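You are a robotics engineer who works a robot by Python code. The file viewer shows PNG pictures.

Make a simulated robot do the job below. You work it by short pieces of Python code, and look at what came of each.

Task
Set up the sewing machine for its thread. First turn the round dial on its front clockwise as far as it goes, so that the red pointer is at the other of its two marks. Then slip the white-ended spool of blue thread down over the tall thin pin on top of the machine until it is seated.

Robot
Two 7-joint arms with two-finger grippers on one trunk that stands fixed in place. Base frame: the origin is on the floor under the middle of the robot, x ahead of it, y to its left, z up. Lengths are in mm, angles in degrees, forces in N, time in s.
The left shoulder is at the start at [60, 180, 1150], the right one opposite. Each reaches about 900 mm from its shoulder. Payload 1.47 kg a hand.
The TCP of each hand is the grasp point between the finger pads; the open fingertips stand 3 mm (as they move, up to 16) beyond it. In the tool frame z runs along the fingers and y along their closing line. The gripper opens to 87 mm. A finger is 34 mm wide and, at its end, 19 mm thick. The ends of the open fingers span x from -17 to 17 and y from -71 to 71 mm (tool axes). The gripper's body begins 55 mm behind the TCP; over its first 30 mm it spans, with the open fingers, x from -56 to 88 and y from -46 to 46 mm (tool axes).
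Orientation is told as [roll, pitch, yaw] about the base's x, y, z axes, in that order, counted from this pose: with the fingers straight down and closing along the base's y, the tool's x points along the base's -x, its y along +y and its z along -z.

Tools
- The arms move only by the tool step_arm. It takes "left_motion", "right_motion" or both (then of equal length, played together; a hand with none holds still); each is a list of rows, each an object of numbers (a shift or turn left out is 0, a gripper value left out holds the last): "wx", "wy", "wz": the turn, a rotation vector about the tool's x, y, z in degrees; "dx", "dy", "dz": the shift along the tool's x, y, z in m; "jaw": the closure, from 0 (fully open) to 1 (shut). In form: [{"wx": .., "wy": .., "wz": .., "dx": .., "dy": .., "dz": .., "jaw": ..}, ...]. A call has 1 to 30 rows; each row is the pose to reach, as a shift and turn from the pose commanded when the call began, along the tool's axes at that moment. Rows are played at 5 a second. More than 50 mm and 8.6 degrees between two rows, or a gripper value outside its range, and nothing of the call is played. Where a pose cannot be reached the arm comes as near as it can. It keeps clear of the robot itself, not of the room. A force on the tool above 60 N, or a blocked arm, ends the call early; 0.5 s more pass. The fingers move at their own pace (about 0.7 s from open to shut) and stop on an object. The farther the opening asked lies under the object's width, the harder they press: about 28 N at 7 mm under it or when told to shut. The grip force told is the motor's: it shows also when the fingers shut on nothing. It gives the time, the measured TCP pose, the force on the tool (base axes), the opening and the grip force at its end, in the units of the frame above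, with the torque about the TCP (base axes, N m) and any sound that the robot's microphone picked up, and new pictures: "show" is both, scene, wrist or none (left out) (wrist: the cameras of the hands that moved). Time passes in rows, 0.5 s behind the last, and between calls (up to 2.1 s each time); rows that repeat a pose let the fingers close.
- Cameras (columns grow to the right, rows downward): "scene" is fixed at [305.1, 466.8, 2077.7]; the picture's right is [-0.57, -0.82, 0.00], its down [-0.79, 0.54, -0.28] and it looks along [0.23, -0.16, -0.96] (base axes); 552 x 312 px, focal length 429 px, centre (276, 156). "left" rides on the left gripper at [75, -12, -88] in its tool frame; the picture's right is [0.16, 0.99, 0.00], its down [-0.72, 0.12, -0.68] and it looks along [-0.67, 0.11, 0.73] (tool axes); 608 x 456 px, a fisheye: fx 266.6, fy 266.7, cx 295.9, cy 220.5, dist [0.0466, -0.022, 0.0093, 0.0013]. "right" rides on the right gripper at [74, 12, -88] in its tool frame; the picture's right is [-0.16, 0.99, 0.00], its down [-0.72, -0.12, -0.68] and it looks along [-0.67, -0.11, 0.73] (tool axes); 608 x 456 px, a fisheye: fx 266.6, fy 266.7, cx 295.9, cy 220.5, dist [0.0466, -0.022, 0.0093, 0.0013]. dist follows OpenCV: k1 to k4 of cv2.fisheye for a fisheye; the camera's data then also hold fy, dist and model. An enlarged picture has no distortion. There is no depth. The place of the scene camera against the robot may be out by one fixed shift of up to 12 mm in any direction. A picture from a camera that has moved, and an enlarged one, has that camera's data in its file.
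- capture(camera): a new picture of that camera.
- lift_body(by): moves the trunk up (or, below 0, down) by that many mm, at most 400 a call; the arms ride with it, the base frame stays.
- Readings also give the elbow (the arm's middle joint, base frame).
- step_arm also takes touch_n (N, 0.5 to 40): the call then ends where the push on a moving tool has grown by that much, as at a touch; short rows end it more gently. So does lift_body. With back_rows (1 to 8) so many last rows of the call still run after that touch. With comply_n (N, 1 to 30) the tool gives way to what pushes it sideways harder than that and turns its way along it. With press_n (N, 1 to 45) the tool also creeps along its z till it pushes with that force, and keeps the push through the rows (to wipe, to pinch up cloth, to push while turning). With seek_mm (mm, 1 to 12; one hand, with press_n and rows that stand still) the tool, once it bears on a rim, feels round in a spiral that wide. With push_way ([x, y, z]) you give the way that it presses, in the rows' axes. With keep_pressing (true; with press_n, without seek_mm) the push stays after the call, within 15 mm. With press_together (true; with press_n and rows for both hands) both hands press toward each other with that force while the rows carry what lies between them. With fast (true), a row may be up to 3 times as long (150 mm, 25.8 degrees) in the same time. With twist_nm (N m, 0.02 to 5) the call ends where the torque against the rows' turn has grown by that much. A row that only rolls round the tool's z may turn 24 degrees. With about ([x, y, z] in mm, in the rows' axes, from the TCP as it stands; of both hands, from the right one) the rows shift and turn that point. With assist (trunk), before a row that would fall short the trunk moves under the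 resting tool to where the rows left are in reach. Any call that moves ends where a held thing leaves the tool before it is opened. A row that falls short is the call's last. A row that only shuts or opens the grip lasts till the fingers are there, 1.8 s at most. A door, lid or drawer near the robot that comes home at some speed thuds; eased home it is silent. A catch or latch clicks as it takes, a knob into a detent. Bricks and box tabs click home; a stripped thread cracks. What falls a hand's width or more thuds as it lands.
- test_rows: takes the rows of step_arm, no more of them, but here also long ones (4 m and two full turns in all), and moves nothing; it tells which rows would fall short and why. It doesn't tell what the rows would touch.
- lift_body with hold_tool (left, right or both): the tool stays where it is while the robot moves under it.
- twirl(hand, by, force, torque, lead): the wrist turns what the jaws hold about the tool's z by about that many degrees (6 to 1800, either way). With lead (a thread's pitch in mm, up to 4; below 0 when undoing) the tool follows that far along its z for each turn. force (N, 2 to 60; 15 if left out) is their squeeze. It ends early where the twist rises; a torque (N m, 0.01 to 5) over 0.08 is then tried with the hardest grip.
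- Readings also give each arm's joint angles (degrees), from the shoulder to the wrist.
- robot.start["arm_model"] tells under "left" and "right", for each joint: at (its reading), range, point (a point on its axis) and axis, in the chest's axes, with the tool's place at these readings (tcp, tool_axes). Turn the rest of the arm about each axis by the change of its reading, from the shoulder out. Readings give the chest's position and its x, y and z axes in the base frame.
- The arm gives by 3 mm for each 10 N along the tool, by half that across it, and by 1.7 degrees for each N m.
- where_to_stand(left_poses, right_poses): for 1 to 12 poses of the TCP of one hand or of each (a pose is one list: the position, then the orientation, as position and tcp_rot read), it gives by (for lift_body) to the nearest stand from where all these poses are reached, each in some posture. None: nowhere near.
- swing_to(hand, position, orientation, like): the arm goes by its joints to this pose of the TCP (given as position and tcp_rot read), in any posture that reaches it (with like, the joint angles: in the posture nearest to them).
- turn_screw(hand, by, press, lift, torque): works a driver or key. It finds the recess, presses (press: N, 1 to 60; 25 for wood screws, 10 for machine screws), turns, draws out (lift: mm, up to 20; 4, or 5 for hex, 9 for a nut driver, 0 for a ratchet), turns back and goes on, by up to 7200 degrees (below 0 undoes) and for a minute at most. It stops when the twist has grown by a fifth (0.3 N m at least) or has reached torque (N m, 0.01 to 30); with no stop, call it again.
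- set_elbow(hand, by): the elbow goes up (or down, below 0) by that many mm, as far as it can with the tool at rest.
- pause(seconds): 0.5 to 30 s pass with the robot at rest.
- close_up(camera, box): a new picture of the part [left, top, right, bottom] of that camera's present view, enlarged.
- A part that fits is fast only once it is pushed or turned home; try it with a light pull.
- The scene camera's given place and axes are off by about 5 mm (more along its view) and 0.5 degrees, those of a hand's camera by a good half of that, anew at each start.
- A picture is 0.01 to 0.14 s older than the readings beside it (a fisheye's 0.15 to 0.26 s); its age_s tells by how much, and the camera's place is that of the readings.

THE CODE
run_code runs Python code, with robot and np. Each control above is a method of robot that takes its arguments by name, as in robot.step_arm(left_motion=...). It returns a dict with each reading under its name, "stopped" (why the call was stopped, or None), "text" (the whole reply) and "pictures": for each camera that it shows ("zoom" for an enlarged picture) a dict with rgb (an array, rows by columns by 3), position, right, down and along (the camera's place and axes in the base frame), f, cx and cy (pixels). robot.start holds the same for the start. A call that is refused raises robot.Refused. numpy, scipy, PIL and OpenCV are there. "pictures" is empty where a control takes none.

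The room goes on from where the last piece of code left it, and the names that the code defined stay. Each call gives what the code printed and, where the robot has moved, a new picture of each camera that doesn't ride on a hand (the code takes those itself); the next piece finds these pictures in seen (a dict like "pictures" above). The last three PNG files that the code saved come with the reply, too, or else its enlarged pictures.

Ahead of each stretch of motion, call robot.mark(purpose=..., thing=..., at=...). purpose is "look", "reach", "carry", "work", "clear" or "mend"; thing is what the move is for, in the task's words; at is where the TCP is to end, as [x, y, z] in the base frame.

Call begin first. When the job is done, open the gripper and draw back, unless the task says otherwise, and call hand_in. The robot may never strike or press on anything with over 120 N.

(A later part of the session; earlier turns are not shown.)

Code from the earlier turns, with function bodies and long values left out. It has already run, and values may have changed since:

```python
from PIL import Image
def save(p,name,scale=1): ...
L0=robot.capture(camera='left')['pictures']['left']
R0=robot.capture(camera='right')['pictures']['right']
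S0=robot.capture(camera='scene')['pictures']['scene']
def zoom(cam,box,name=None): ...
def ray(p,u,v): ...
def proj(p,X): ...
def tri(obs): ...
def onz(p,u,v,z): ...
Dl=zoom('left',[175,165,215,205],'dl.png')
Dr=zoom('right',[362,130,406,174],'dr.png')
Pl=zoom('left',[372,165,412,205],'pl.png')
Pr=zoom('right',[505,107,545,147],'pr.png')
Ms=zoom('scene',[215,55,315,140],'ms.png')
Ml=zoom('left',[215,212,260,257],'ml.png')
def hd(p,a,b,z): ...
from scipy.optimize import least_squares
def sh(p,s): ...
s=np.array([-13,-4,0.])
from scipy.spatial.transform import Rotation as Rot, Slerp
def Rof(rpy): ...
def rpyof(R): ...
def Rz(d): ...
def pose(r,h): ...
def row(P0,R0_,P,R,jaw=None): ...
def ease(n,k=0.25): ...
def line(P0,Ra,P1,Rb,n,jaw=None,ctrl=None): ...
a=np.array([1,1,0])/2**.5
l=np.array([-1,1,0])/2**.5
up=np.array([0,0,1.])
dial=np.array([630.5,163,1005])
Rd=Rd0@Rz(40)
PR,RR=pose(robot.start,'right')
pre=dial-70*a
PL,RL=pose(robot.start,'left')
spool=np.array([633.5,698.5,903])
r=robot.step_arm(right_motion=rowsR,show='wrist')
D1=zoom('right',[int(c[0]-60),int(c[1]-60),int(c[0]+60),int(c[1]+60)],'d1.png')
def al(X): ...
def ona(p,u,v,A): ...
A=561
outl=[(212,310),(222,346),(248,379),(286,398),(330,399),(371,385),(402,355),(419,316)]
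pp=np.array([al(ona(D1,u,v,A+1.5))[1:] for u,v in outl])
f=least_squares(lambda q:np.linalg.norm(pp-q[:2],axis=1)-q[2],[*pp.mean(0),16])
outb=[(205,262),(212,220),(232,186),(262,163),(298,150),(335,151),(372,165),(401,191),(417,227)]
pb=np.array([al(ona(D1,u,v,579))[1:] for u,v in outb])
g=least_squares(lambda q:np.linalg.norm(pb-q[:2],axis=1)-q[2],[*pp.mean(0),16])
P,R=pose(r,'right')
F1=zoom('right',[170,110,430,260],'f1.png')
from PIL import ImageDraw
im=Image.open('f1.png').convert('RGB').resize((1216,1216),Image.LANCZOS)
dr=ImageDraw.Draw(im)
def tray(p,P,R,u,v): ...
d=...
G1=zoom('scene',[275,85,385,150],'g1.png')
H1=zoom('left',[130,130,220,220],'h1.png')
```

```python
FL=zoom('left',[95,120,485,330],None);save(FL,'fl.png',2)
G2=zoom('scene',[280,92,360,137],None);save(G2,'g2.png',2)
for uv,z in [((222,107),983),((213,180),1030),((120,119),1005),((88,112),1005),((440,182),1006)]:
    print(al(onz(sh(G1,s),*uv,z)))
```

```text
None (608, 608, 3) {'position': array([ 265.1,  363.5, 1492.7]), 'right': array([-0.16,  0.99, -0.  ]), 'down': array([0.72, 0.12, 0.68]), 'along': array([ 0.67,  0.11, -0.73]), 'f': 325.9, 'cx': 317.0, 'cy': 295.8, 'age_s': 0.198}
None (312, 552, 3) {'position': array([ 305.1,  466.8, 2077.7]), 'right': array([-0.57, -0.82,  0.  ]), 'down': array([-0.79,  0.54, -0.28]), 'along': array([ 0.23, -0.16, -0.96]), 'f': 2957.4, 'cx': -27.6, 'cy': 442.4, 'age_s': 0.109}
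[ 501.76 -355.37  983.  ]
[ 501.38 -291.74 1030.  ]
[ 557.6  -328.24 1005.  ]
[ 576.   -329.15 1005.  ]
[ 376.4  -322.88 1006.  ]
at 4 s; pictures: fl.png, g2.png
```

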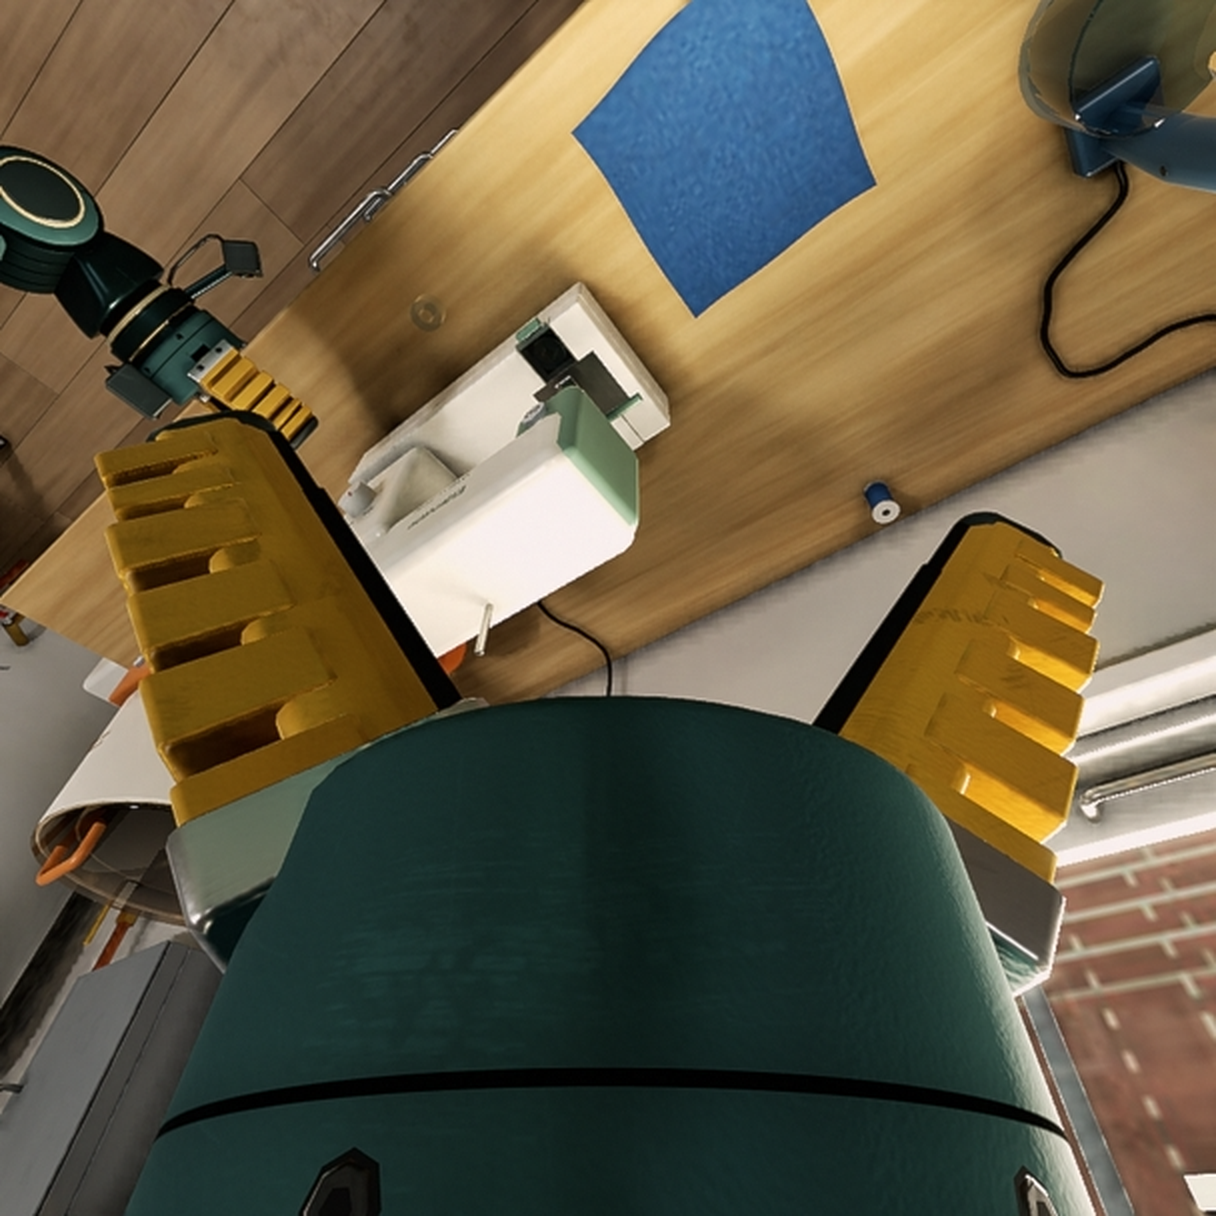

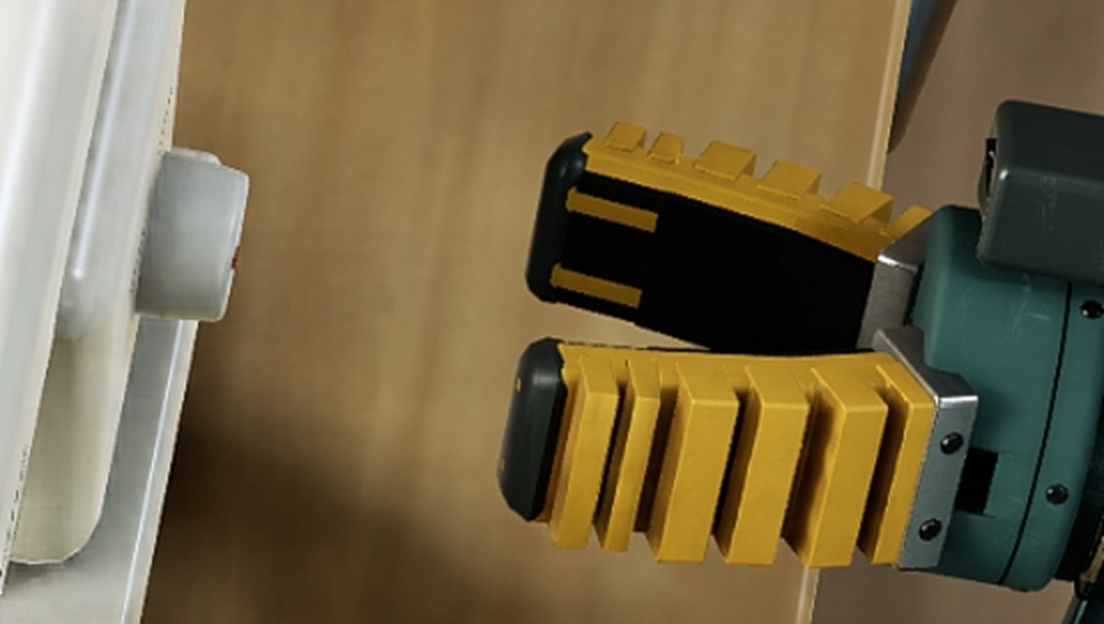

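```python
G2s=sh(G2,s)
s1,e1=tri([(H1,93,107),(G2s,952/2,442/2)]);s2,e2=tri([(H1,131,70),(G2s,930/2,529/2)])
pt,e3=tri([(H1,407.5,373),(G2s,235/2,258/2)])
dc,e4=tri([(H1,406,373),(G2s,233/2,247/2)])
for X,e in ((s1,e1),(s2,e2),(pt,e3),(dc,e4)):print(R.T@(X-P),e)
# rays in tool frame, evaluated at chosen y
for nm,p,uv,y in [('scr1',H1,(93,107),44),('scr2',H1,(131,70),44),('dial',Dl,(219,283),2),('dialH',H1,(406,373),2),('scr1',G2s,(476,221),44),('scr2',G2s,(465,264.5),44),('tipU',G2s,(268,214.5),41),('tipL',G2s,(278.5,108),-41),('dial',G2s,(117,123.5),2)]:
    o,d=tray(p,P,R,*uv);print(nm,o+d*(y-o[1])/d[1],d)
for nm,(A_,B_) in dict(tip=[(275,430),(950,527)],step=[(323,489),(921,565)],rib=[(95,457),(1102,579)]).items():
    out=[]
    for uv in (A_,B_):
        o,d=tray(FL,PL,RL,uv[0]/2,uv[1]/2);out.append(o+d*(17-o[0])/d[0])
    print(nm,out,(out[0]+out[1])/2)
```

```text
[ -8.85  50.62 -70.08] [1.8, 1.8]
[  8.67  53.08 -69.83] [1.6, 1.6]
[-5.69 18.77 66.48] [0.8, 0.8]
[-4.94 12.84 67.25] [0.7, 0.7]
scr1 [ -7.19  44.   -68.58] [ 0.19 -0.98 -0.04]
scr2 [ 11.05  44.   -68.65] [ 0.22 -0.98 -0.04]
dial [-2.32  2.   69.61] [ 0.18 -0.97  0.18]
dialH [-2.62  2.   69.9 ] [ 0.18 -0.97  0.18]
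scr1 [ -5.74  44.   -72.64] [ 0.47 -0.88 -0.1 ]
scr2 [ 13.3   44.   -72.44] [ 0.48 -0.87 -0.1 ]
tipU [ 7.7  41.    3.93] [ 0.48 -0.88 -0.04]
tipL [  3.73 -41.     4.65] [ 0.45 -0.89 -0.03]
dial [ 0.24  2.   66.71] [ 0.46 -0.89  0.02]
tip [array([ 17.  , -57.31,   2.25]), array([17.  , 51.88,  0.56])] [17.   -2.71  1.4 ]
step [array([ 17.  , -45.86, -10.94]), array([ 17.  ,  42.74, -10.94])] [ 17.    -1.56 -10.94]
rib [array([ 17.  , -75.72, -10.27]), array([17.  , 74.74, -8.56])] [17.   -0.49 -9.41]
at 4 s; pictures: none, as the robot has not moved
```

```python
cP,cR=pre.copy(),Rd.copy()
tg=cP+cR@np.array([-3.5,3,67.5])
robot.mark(purpose='reach',thing='round dial',at=[float(v) for v in tg])
r=robot.step_arm(right_motion=line(cP,cR,tg,cR,7,jaw=0.45),show='wrist');cP=tg
print(r['text'])
P,R=pose(r,'right');print(al(P),al(cP))
F2=zoom('right',[200,130,400,290],None);save(F2,'f2.png',2)
G3=zoom('scene',[275,90,345,130],None);save(G3,'g3.png',2)
H3=zoom('left',[165,155,220,210],None);save(H3,'h3.png',1)
```

```text
clock: 6.2
left_position: [339.4, 374.6, 1405.4]
left_tcp_rot: [-0.1, 0.1, 0.0]
left_contact_force: [-0.3, 0.0, 0.3]
left_torque: [-0.01, 0.02, 0.03]
left_finger_gap: 86.6
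left_grasp_force: 0.1
left_joint angles: [15.1, -11.3, 7.0, 86.3, -18.9, 101.3, -12.6]
left_elbow: [28.0, 289.1, 1496.2]
right_position: [627.8, 161.6, 1009.4]
right_tcp_rot: [89.8, -49.9, -44.8]
right_contact_force: [0.1, -1.3, 0.0]
right_torque: [-0.01, 0.0, 0.0]
right_finger_gap: 49.6
right_grasp_force: 3.9
right_joint angles: [-12.7, 65.6, 7.1, 102.4, -28.3, -62.1, 25.7]
right_elbow: [395.9, -144.3, 1285.1]
right joints allow a turn about the tool's z of: [260.0, -280.0]
trunk travel left (down, up): [-149.0, 81.0]
chest position: [30.9, -0.2, 1149.0]
chest axes: [[1.0, 0.0, 0.0], [0.0, 1.0, 0.0], [0.0, 0.0, 1.0]]
[ 558.19 -329.65 1009.4 ] [ 558.59 -330.52 1009.61]
None (608, 608, 3) {'position': array([525.4, 139.3, 960.5]), 'right': array([-0.46,  0.46,  0.76]), 'down': array([-0.09, -0.87,  0.48]), 'along': array([0.88, 0.16, 0.44]), 'f': 749.5, 'cx': 290.2, 'cy': 337.4, 'age_s': 0.237}
None (312, 552, 3) {'position': array([ 305.1,  466.8, 2077.7]), 'right': array([-0.57, -0.82,  0.  ]), 'down': array([-0.79,  0.54, -0.28]), 'along': array([ 0.23, -0.16, -0.96]), 'f': 3343.1, 'cx': 10.8, 'cy': 514.8, 'age_s': 0.097}
None (608, 608, 3) {'position': array([ 265. ,  363.5, 1492.7]), 'right': array([-0.16,  0.99, -0.  ]), 'down': array([0.72, 0.12, 0.68]), 'along': array([ 0.67,  0.11, -0.73]), 'f': 2268.1, 'cx': 1246.0, 'cy': 655.4, 'age_s': 0.186}
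at 6 s; pictures: scene, f2.png, g3.png, h3.png
```

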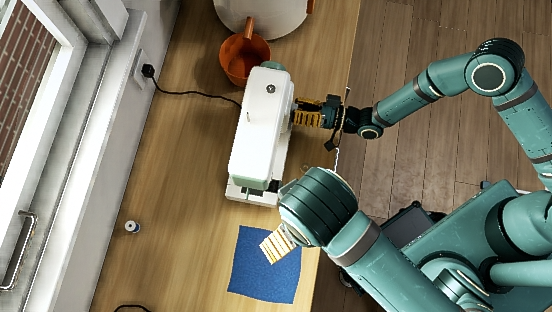

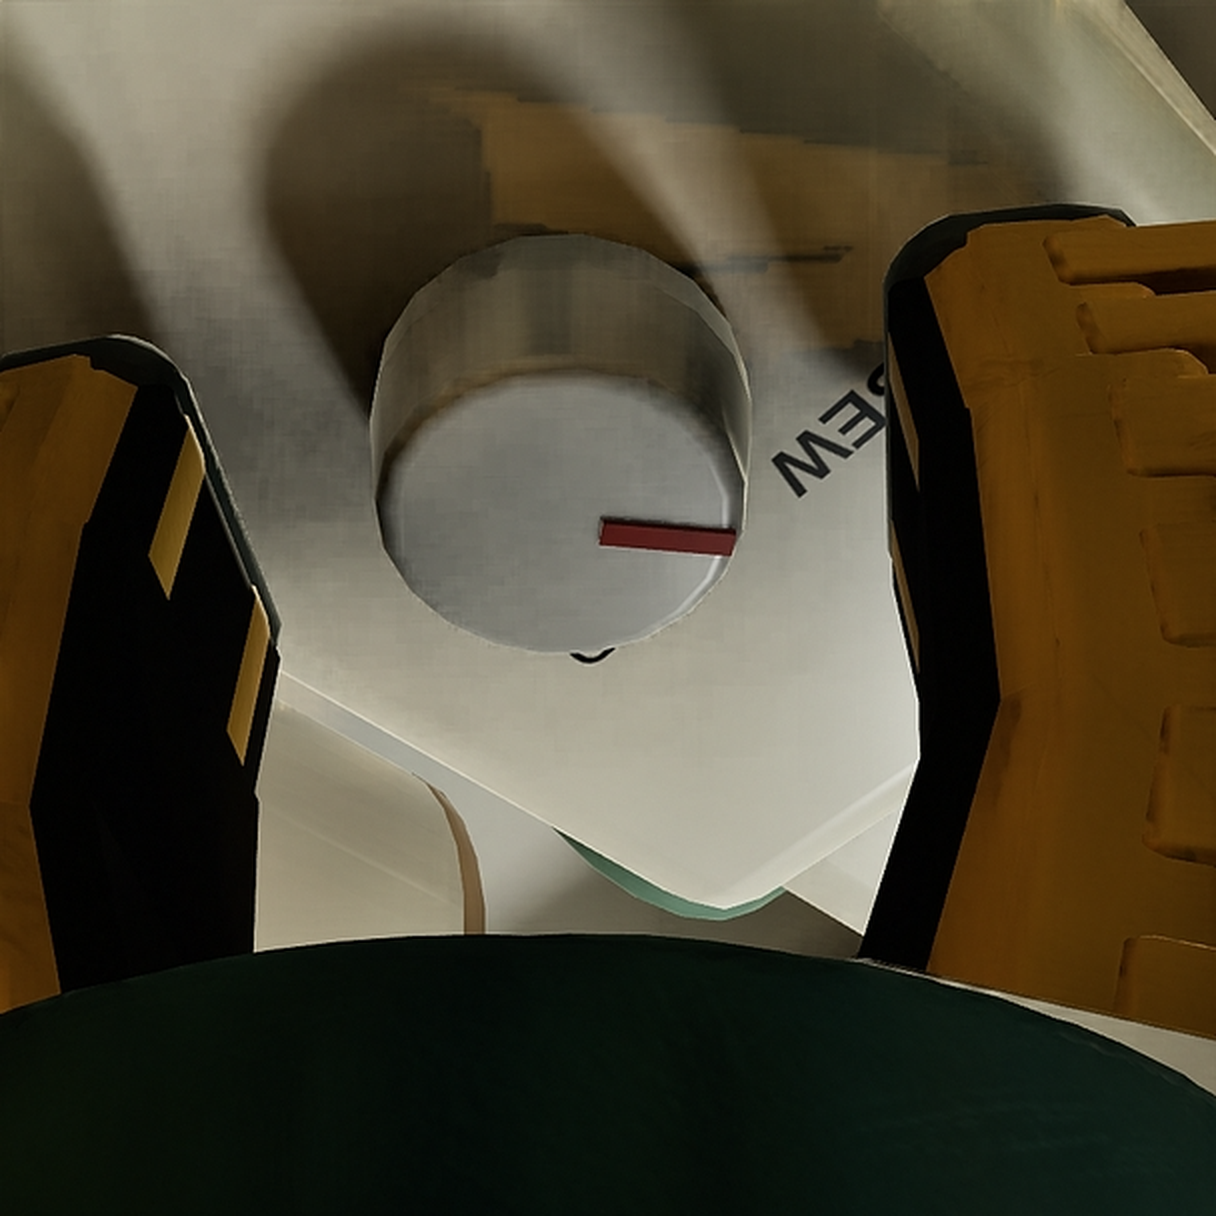

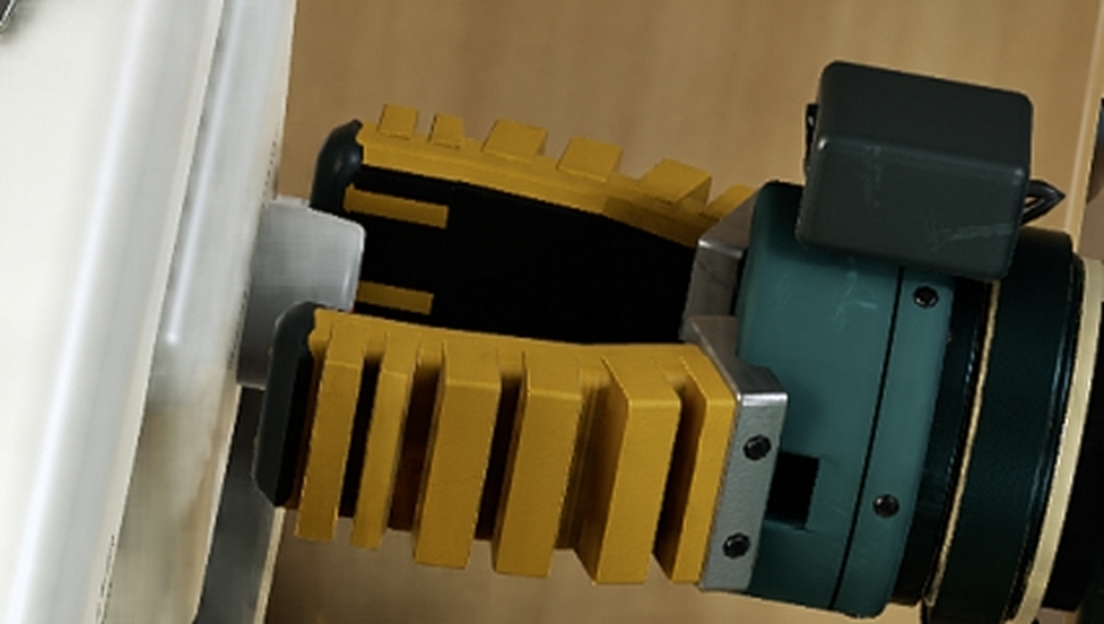

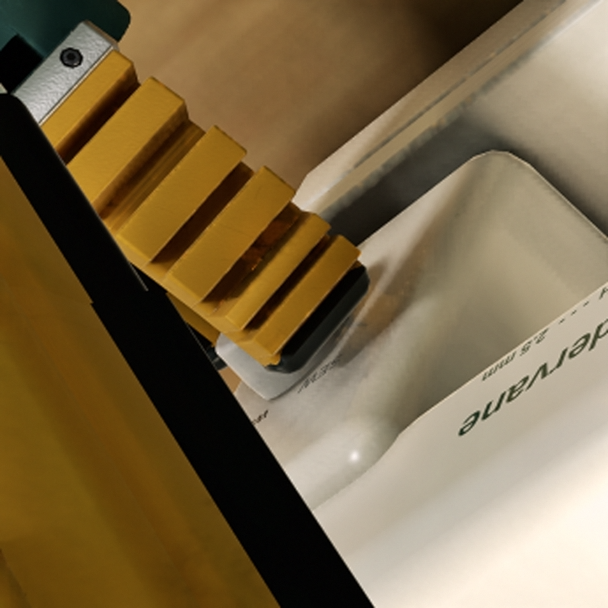

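```python
tg=cP+cR@np.array([-0.4,1.0,3.3])
robot.mark(purpose='reach',thing='round dial',at=[float(v) for v in tg])
r=robot.step_arm(right_motion=[row(cP,cR,tg,cR,0.55),row(cP,cR,tg,cR,0.76)]);cP=tg
def brief(r,h):
    print(r['stopped'],'|',*[x for x in r['text'].split('\n') if not x.startswith(('left' if h=='right' else 'right','chest','trunk'))],sep='\n  ')
brief(r,'right')
F2=zoom('right',[200,130,400,290],'f2.png')
G3=zoom('scene',[275,90,345,130],None);save(G3,'g3.png',2)
```

```text
None
  |
  clock: 7.2
  right_position: [628.7, 162.7, 1008.5]
  right_tcp_rot: [89.9, -49.8, -45.0]
  right_contact_force: [2.6, -1.9, 0.0]
  right_torque: [0.01, -0.02, -0.02]
  right_finger_gap: 23.8
  right_grasp_force: 13.1
  right_joint angles: [-12.9, 65.8, 7.2, 101.7, -28.0, -61.7, 25.7]
  right_elbow: [399.1, -142.8, 1285.1]
  right joints allow a turn about the tool's z of: [260.0, -280.0]
f2.png (608, 608, 3) {'position': array([526.4, 142.6, 961.3]), 'right': array([-0.46,  0.46,  0.76]), 'down': array([-0.09, -0.87,  0.48]), 'along': array([0.88, 0.16, 0.44]), 'f': 749.5, 'cx': 290.2, 'cy': 337.4, 'age_s': 0.234}
None (312, 552, 3) {'position': array([ 305.1,  466.8, 2077.7]), 'right': array([-0.57, -0.82,  0.  ]), 'down': array([-0.79,  0.54, -0.28]), 'along': array([ 0.23, -0.16, -0.96]), 'f': 3343.1, 'cx': 10.8, 'cy': 514.8, 'age_s': 0.128}
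at 7 s; pictures: scene, f2.png, g3.png
```

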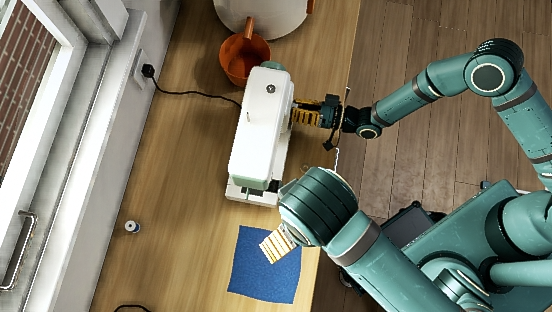

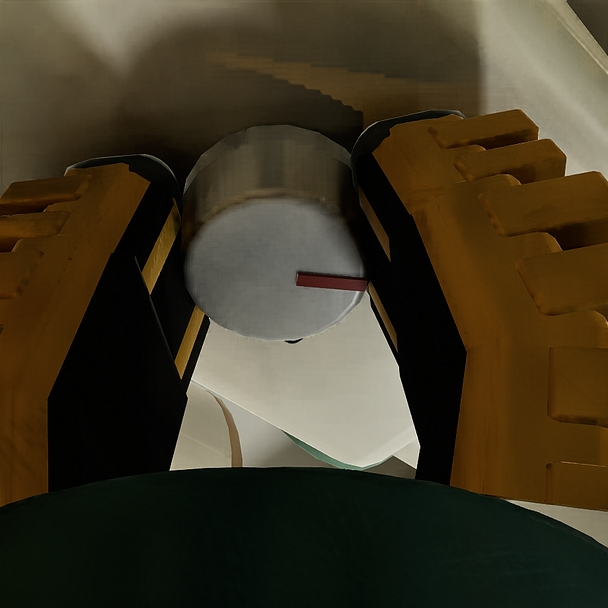

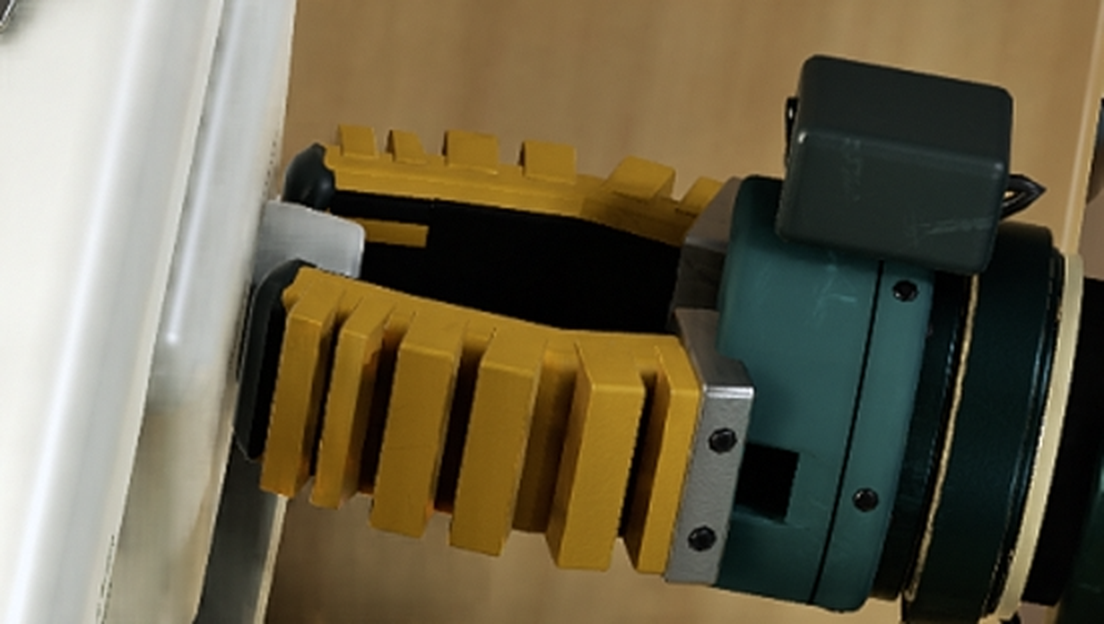

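```python
robot.mark(purpose='work',thing='round dial',at=[float(v) for v in cP])
angs=[3,9,17,25,33,41,49,56,62,66,69,71.5,74,76,78]
r=robot.step_arm(right_motion=[dict(wz=float(x),jaw=0.8) for x in angs],twist_nm=0.35)
brief(r,'right')
P,R=pose(r,'right');print(Rot.from_matrix(Rd.T@R).as_rotvec(degrees=True),np.array(r['right_torque'])@a)
F2=zoom('right',[200,130,400,290],'f2.png')
G3=zoom('scene',[275,90,345,130],None);save(G3,'g3.png',2)
```

```text
None
  |
  clock: 11.1
  right_position: [628.6, 162.3, 1008.9]
  right_tcp_rot: [90.1, 27.4, -45.2]
  right_contact_force: [-1.2, -4.8, 0.0]
  right_torque: [-0.27, -0.2, -0.03]
  right_finger_gap: 21.5
  right_grasp_force: 19.6
  right_joint angles: [7.3, 72.7, 32.5, 101.8, -31.6, -51.0, 80.4]
  right_elbow: [417.2, -230.8, 1213.8]
  right joints allow a turn about the tool's z of: [180.0, -350.0]
  heard: click
[-0.04 -0.28 77.4 ] -0.3323401871576773
f2.png (608, 608, 3) {'position': array([ 524.4,  145. , 1054.9]), 'right': array([ 0.42, -0.42,  0.8 ]), 'down': array([-0.07, -0.9 , -0.44]), 'along': array([ 0.91,  0.13, -0.4 ]), 'f': 749.5, 'cx': 290.2, 'cy': 337.4, 'age_s': 0.239}
None (312, 552, 3) {'position': array([ 305.1,  466.8, 2077.7]), 'right': array([-0.57, -0.82,  0.  ]), 'down': array([-0.79,  0.54, -0.28]), 'along': array([ 0.23, -0.16, -0.96]), 'f': 3343.1, 'cx': 10.8, 'cy': 514.8, 'age_s': 0.1}
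at 11 s; pictures: scene, f2.png, g3.png
```

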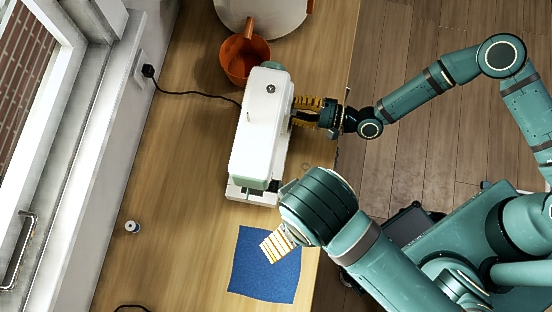

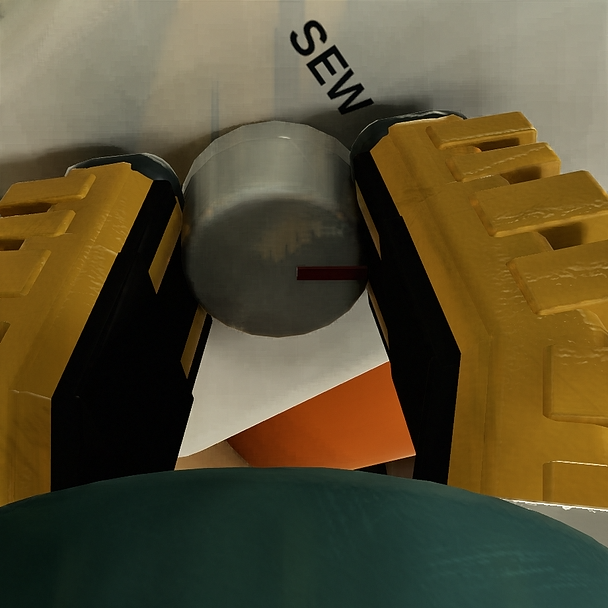

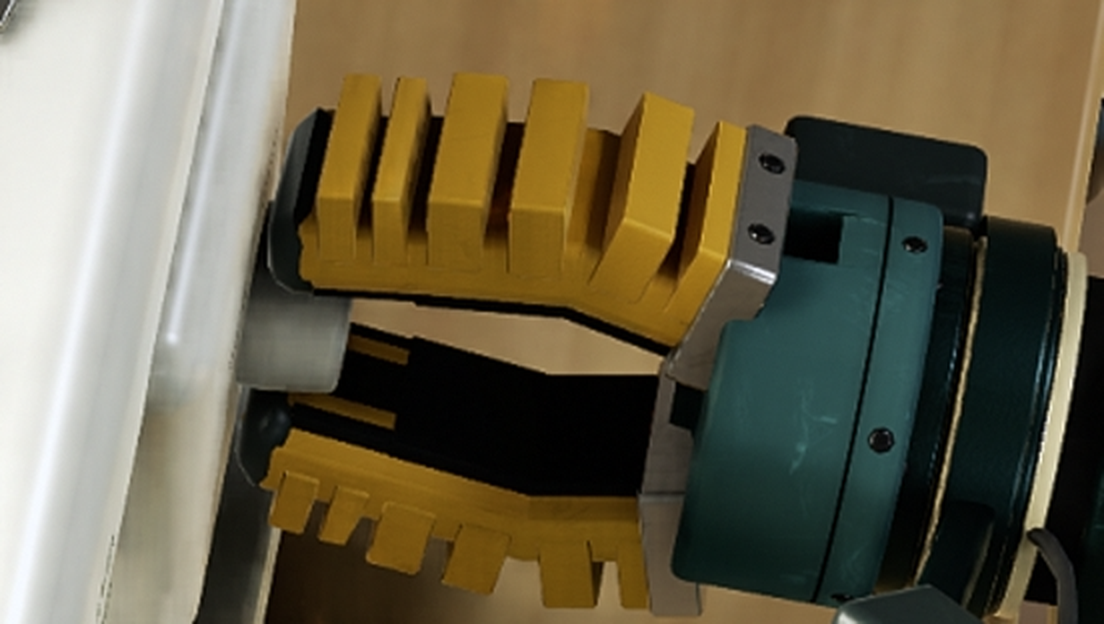

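```python
d=al(ona(F2,367,273,561))-al(ona(F2,297,273,561));print('pointer angle',np.degrees(np.arctan2(d[1],d[2])))
cR=Rd@Rz(78)
back=cP-150*a+up*50
print(robot.test_rows(right_motion=[row(cP,cR,cP-60*a,cR),row(cP,cR,back,cR)])['text'])
pin=np.array([629,308.4,1179])
for b in (back,cP-130*a+up*130):
    cam=b+cR@np.array([74,12,-88]);print(cam,al(cam),al(pin),cR.T@(pin-cam))
```

```text
pointer angle -36.560329047757534
every row is in reach
[ 420.16   37.89 1105.89] [ 323.89 -270.31 1105.89] [ 662.84 -226.7  1179.  ] [ 72.83  44.07 338.95]
[ 434.3    52.03 1185.89] [ 343.89 -270.31 1185.89] [ 662.84 -226.7  1179.  ] [ 35.27 -26.56 318.95]
at 11 s; pictures: scene
```

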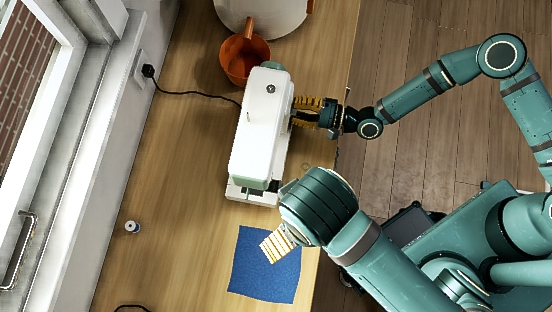

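```python
def camat(p0,P0,R0_,P,R):
    q=dict(p0);T=R@R0_.T
    q['position']=P+T@(np.array(p0['position'])-P0)
    for k in('right','down','along'):q[k]=T@np.array(p0[k])
    return q
back=430*a-355*l+up*1140;Rb=Rz(29)@cR@Rz(-15)
q=camat(R0,PR,RR,back,Rb);print(back,q['position'],[proj(q,pin+up*h) for h in(-50,0,50)],proj(q,dial),pin-q['position'])
rows=[dict(jaw=0.45)]+line(cP,cR,back,Rb,12,jaw=0.45,ctrl=cP-120*a)
# hold the hand's turn back till the fingers are off the dial
sl=Slerp([0,1],Rot.from_matrix([cR,Rb]));rows=[dict(jaw=0.45)]
for s_ in ease(12):
    s_=min(s_,1);Pq=(1-s_)**2*cP+2*s_*(1-s_)*(cP-120*a)+s_*s_*back
    rows.append(row(cP,cR,Pq,sl(s_**2).as_matrix(),0.45))
print(robot.test_rows(right_motion=rows)['text'])
```

```text
[ 555.08   53.03 1140.  ] [ 464.37  -12.4  1169.82] [array([286.61,  78.68]), array([323.18,  64.94]), array([360.39,  52.76])] [191.31 197.18] [164.63 320.8    9.18]
every row is in reach
at 11 s; pictures: scene
```

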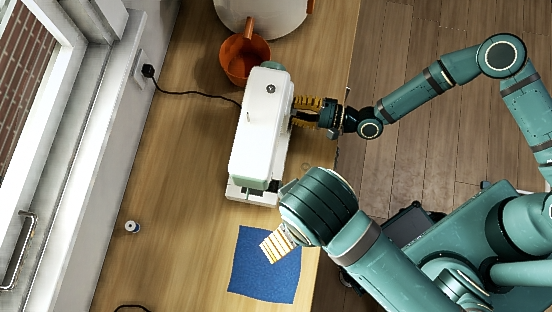

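```python
for k,x in enumerate(rows): x['jaw']=0.4 if k<3 else 0.0
robot.mark(purpose='clear',thing='round dial',at=[float(v) for v in back])
r=robot.step_arm(right_motion=rows,show='wrist')
brief(r,'right')
R2=r['pictures']['right'];save(R2,'r2.png',1.5)
def zat(cam,p,X,h,name,scale=1):
    c=proj(p,X);z=robot.close_up(camera=cam,box=[int(max(0,c[0]-h)),int(max(0,c[1]-h)),int(c[0]+h),int(c[1]+h)])['pictures']['zoom']
    if name:save(z,name,scale)
    return z
D2=zat('right',R2,dial,35,'d2.png')
N2=zat('right',R2,pin-up*15,38,'n2.png')
```

```text
None
  |
  clock: 15.2
  right_position: [554.4, 54.3, 1140.6]
  right_tcp_rot: [89.7, 13.0, -16.2]
  right_contact_force: [-0.1, 0.4, 0.3]
  right_torque: [-0.01, -0.02, -0.02]
  right_finger_gap: 86.9
  right_grasp_force: 0.0
  right_joint angles: [25.3, 46.9, 39.2, 114.3, -90.6, -38.9, 122.1]
  right_elbow: [325.9, -353.8, 1328.7]
  right joints allow a turn about the tool's z of: [50.0, -340.0]
at 15 s; pictures: scene, r2.png, d2.png, n2.png
```

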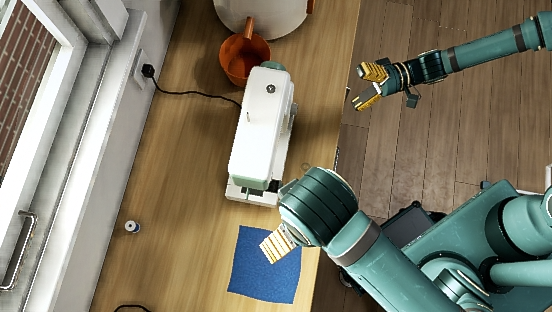

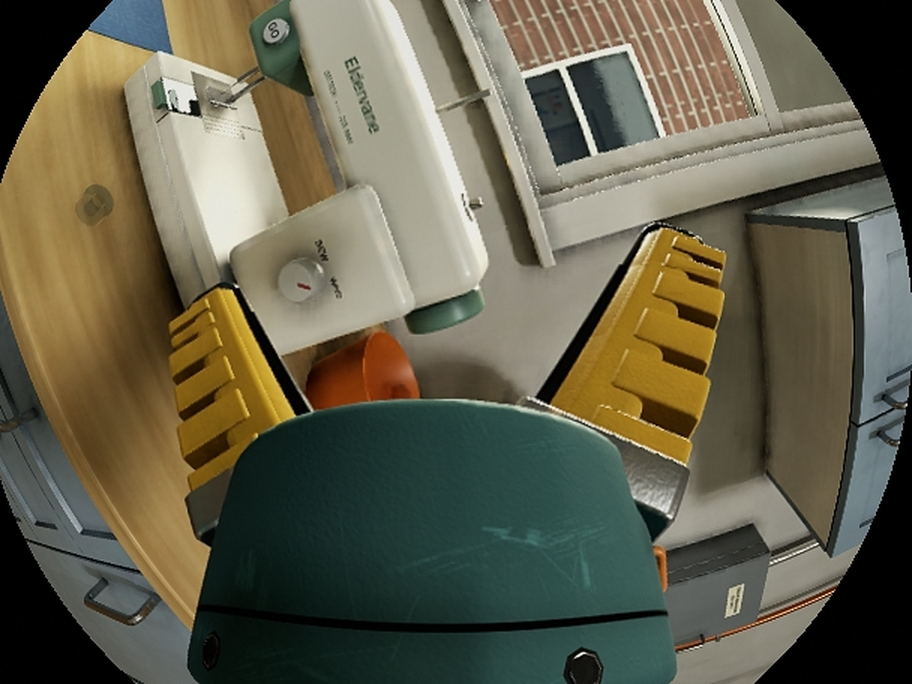

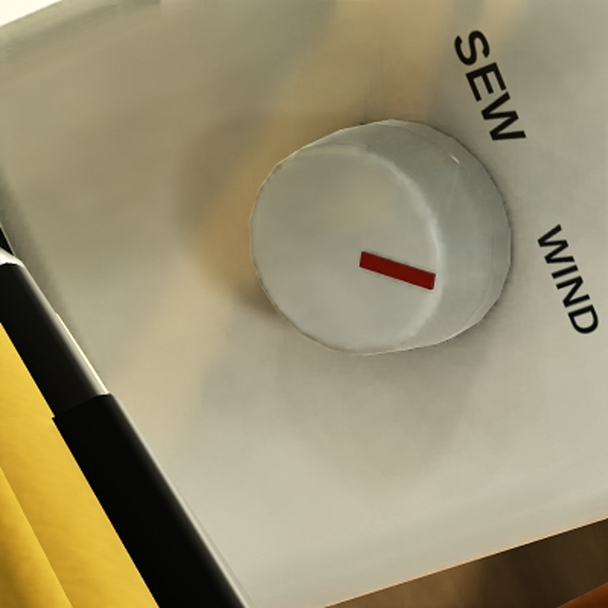

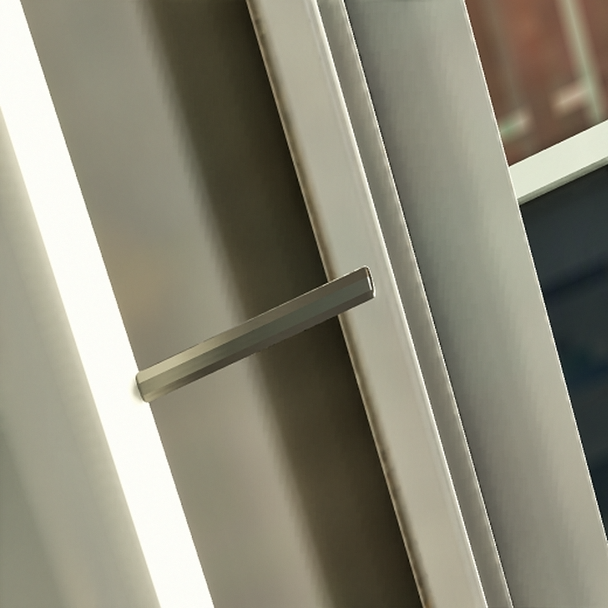

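```python
d=al(ona(D2,434,282,561))-al(ona(D2,361,259,561));print('pointer angle',np.degrees(np.arctan2(d[1],d[2])))
print('pin top',tri([(Ml,272,393),(N2,370,282)]),tri([(Ml,272,393),(N2,370,282),(sh(Ms,s),212,214)]))
print('pin base',tri([(Ml,311,226),(N2,142,388)]))
X,e=tri([(R2,552/1.5,264/1.5),(sh(S0,s),292/2,26/2)]);print('sill',al(X),e)
print('lamp',[al(onz(L0,u/1.5,v/1.5,z)) for u,v,z in[(680,110,880),(665,190,878),(640,70,900),(640,70,1000),(715,90,1150)]],al(spool))
Rs=Rof([0,-35,45])
preS=spool-85*Rs[:,2]
ctrl=np.array([500,580,1200.])
rowsL=line(PL,RL,preS,Rs,18,jaw=0.35,ctrl=ctrl)
print(preS,robot.test_rows(left_motion=rowsL)['text'])
dd=np.array([[x['dx'],x['dy'],x['dz']] for x in rowsL]);print(np.linalg.norm(np.diff(dd,axis=0),axis=1)*1000)
```

```text
pointer angle -34.526858099701776
pin top (array([ 624.79,  309.06, 1181.7 ]), [0.7, 0.7]) (array([ 626.14,  309.26, 1181.71]), [0.6, 1.7, 1.7])
pin base (array([ 624.66,  308.96, 1132.8 ]), [0.6, 0.6])
sill [ 947.68 -419.35 1198.  ] [5.8, 5.8]
lamp [array([736.57, 321.47, 880.  ]), array([860.52, 245.36, 878.  ]), array([639.81, 276.82, 900.  ]), array([ 606.86,  241.85, 1000.  ]), array([ 605.89,  252.19, 1150.  ])] [941.87  45.96 903.  ]
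[599.03 664.03 972.63] every row is in reach
[16.23 26.81 37.03 46.77 45.86 44.97 44.12 43.31 42.53 41.79 41.1  40.44
 39.83 30.59 21.66 12.92  4.3 ]
at 15 s; pictures: scene
```

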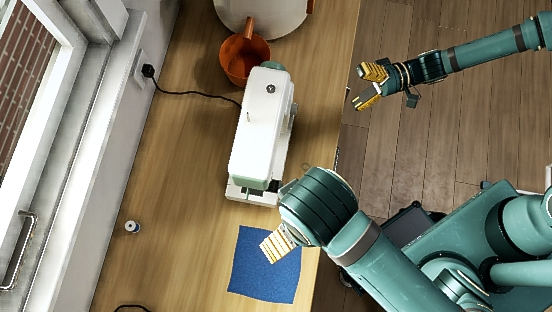

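```python
La=zoom('left',[400,0,570,150],'la.png')
for z in (1100,1200,1300): print([al(onz(sh(S0,s),u,311,z)) for u in(150,220,290)])
```

```text
la.png (608, 608, 3) {'position': array([ 265. ,  363.5, 1492.7]), 'right': array([-0.16,  0.99, -0.  ]), 'down': array([0.72, 0.12, 0.68]), 'along': array([ 0.67,  0.11, -0.73]), 'f': 326.6, 'cx': -92.6, 'cy': 700.3, 'age_s': 0.215}
[array([ 789.32,  228.05, 1100.  ]), array([ 641.38,  200.79, 1100.  ]), array([ 493.44,  173.52, 1100.  ])]
[array([ 763.19,  217.07, 1200.  ]), array([ 630.38,  192.6 , 1200.  ]), array([ 497.57,  168.12, 1200.  ])]
[array([ 737.05,  206.09, 1300.  ]), array([ 619.37,  184.41, 1300.  ]), array([ 501.7 ,  162.72, 1300.  ])]
at 15 s; pictures: la.png
```

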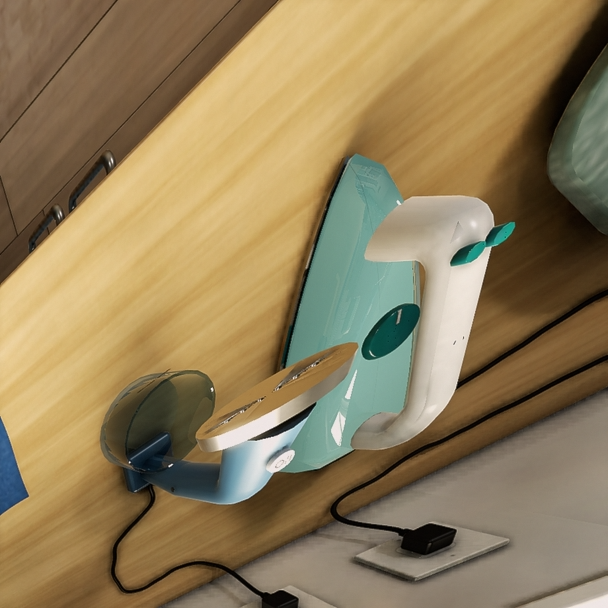

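```python
robot.mark(purpose='reach',thing='spool of blue thread',at=[float(v) for v in preS])
r=robot.step_arm(left_motion=rowsL,show='wrist');lP,lR=preS.copy(),Rs.copy()
brief(r,'left')
L1=r['pictures']['left'];save(L1,'l1.png',1.5);P1,R1_=pose(r,'left')
Q1=zat('left',L1,spool-up*5,55,'q1.png',2)
Q1s=zoom('scene',[105,200,205,256],None);save(Q1s,'q1s.png',2)
```

```text
None
  |
  clock: 19.0
  left_position: [601.8, 664.2, 972.1]
  left_tcp_rot: [0.0, -35.2, 44.7]
  left_contact_force: [0.4, -0.5, 0.6]
  left_torque: [0.0, 0.0, 0.0]
  left_finger_gap: 57.8
  left_grasp_force: 3.4
  left_joint angles: [30.2, 46.2, -17.6, 70.3, -14.0, 16.8, 14.9]
  left_elbow: [302.9, 403.8, 1308.4]
  left joints allow a turn about the tool's z of: [220.0, -210.0]
None (312, 552, 3) {'position': array([ 305.1,  466.8, 2077.7]), 'right': array([-0.57, -0.82,  0.  ]), 'down': array([-0.79,  0.54, -0.28]), 'along': array([ 0.23, -0.16, -0.96]), 'f': 2365.9, 'cx': 943.9, 'cy': -241.4, 'age_s': 0.111}
at 19 s; pictures: scene, l1.png, q1.png, q1s.png
```

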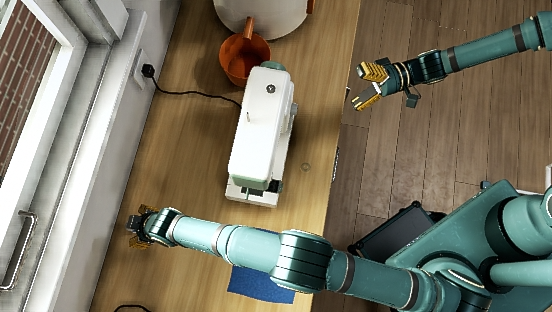

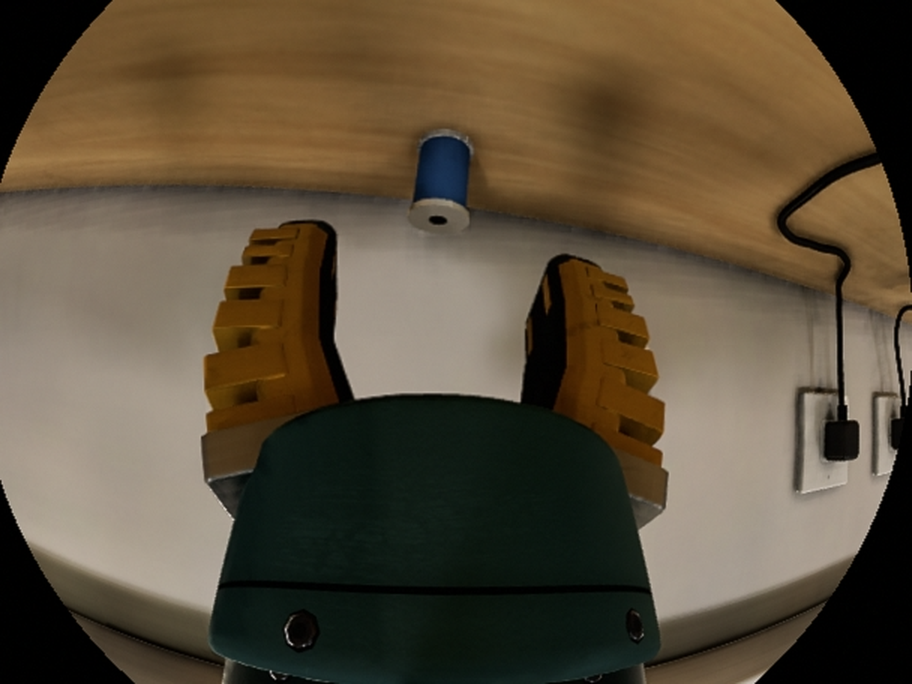

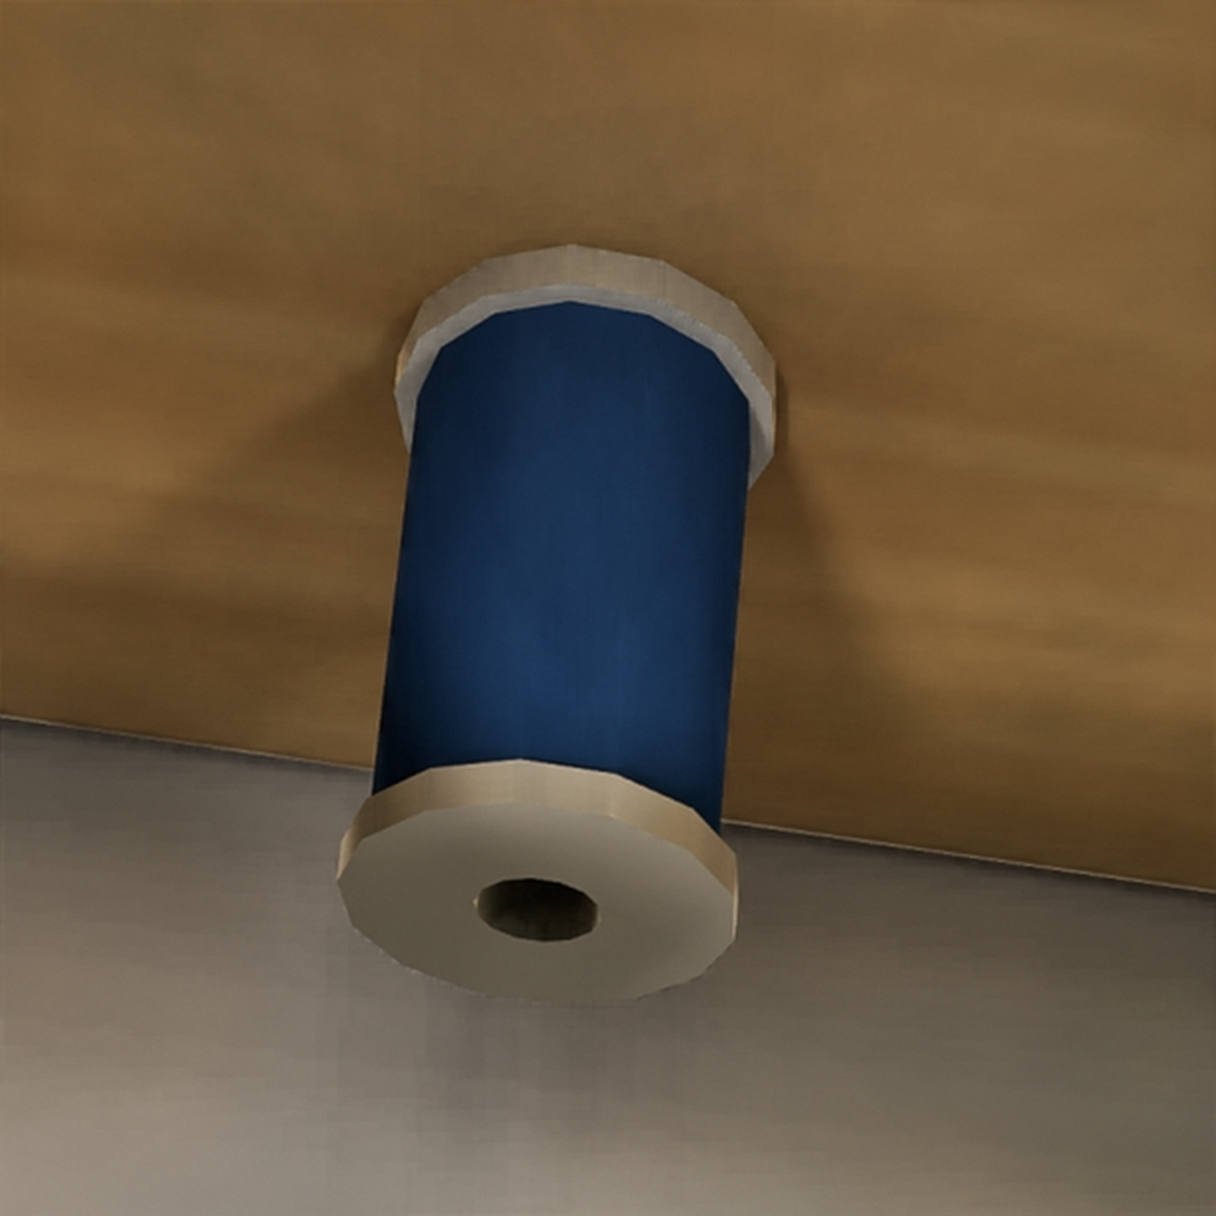

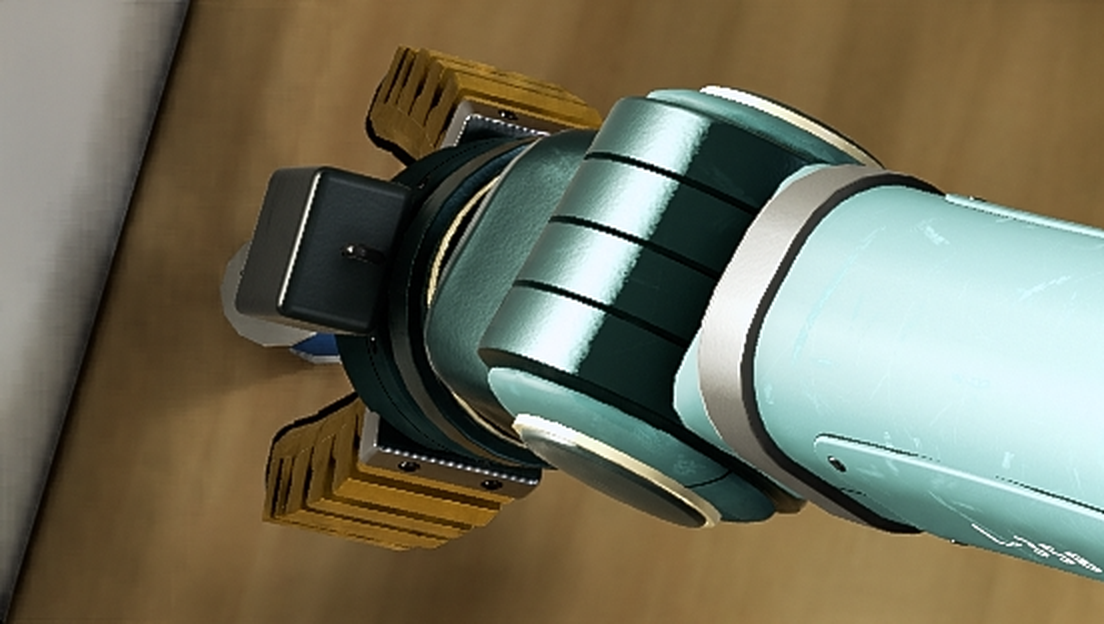

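```python
top,e=tri([(Q1,538/2,909/2),(Pl,318,349)]);print(top,al(top),e)
print(tri([(Q1,538/2,909/2),(Pl,318,349),(Pr,313,337)]))
print('dia',np.linalg.norm(onz(Q1,337/2,880/2,top[2])-onz(Q1,735/2,938/2,top[2])),'hole',np.linalg.norm(onz(Q1,476/2,901/2,top[2])-onz(Q1,599/2,917/2,top[2])))
print('dia L0',np.linalg.norm(onz(Pl,270,355,top[2])-onz(Pl,365,340,top[2])))
# bottom: near edge of the lower flange
nt=onz(Q1,517/2,803/2,top[2]);print(al(nt));nb=ona(Q1,572/2,244/2,nt@a);print(al(nb),al(ona(Q1,520/2,758/2,nt@a)))
print('wall',al(onz(Q1,0,716/2,nb[2])),al(onz(Q1,607,890/2,nb[2])))
print('tool',R1_.T@(top-P1),al(P1),al(lP))
F3=zoom('left',[170,110,430,260],None);save(F3,'f3.png',2)
```

```text
[634.68 697.3  916.88] [941.85  44.28 916.88] [1.3, 1.3]
(array([632.57, 695.62, 918.53]), [1.8, 1.3, 1.0])
dia 27.77467416070463 hole 8.555820532257812
dia L0 28.596100166662794
[929.11  40.14 916.88]
[929.11  39.91 875.38] [929.11  40.03 913.72]
wall [999.31  -4.67 875.38] [997.83 111.56 875.38]
tool [-6.3   0.4  72.01] [895.2   44.12 972.1 ] [893.11  45.96 972.63]
None (608, 608, 3) {'position': array([ 530.7,  577. , 1001.1]), 'right': array([-0.79,  0.61, -0.09]), 'down': array([0.06, 0.22, 0.97]), 'along': array([ 0.61,  0.76, -0.21]), 'f': 547.1, 'cx': 292.6, 'cy': 389.5, 'age_s': 0.201}
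at 19 s; pictures: f3.png
```

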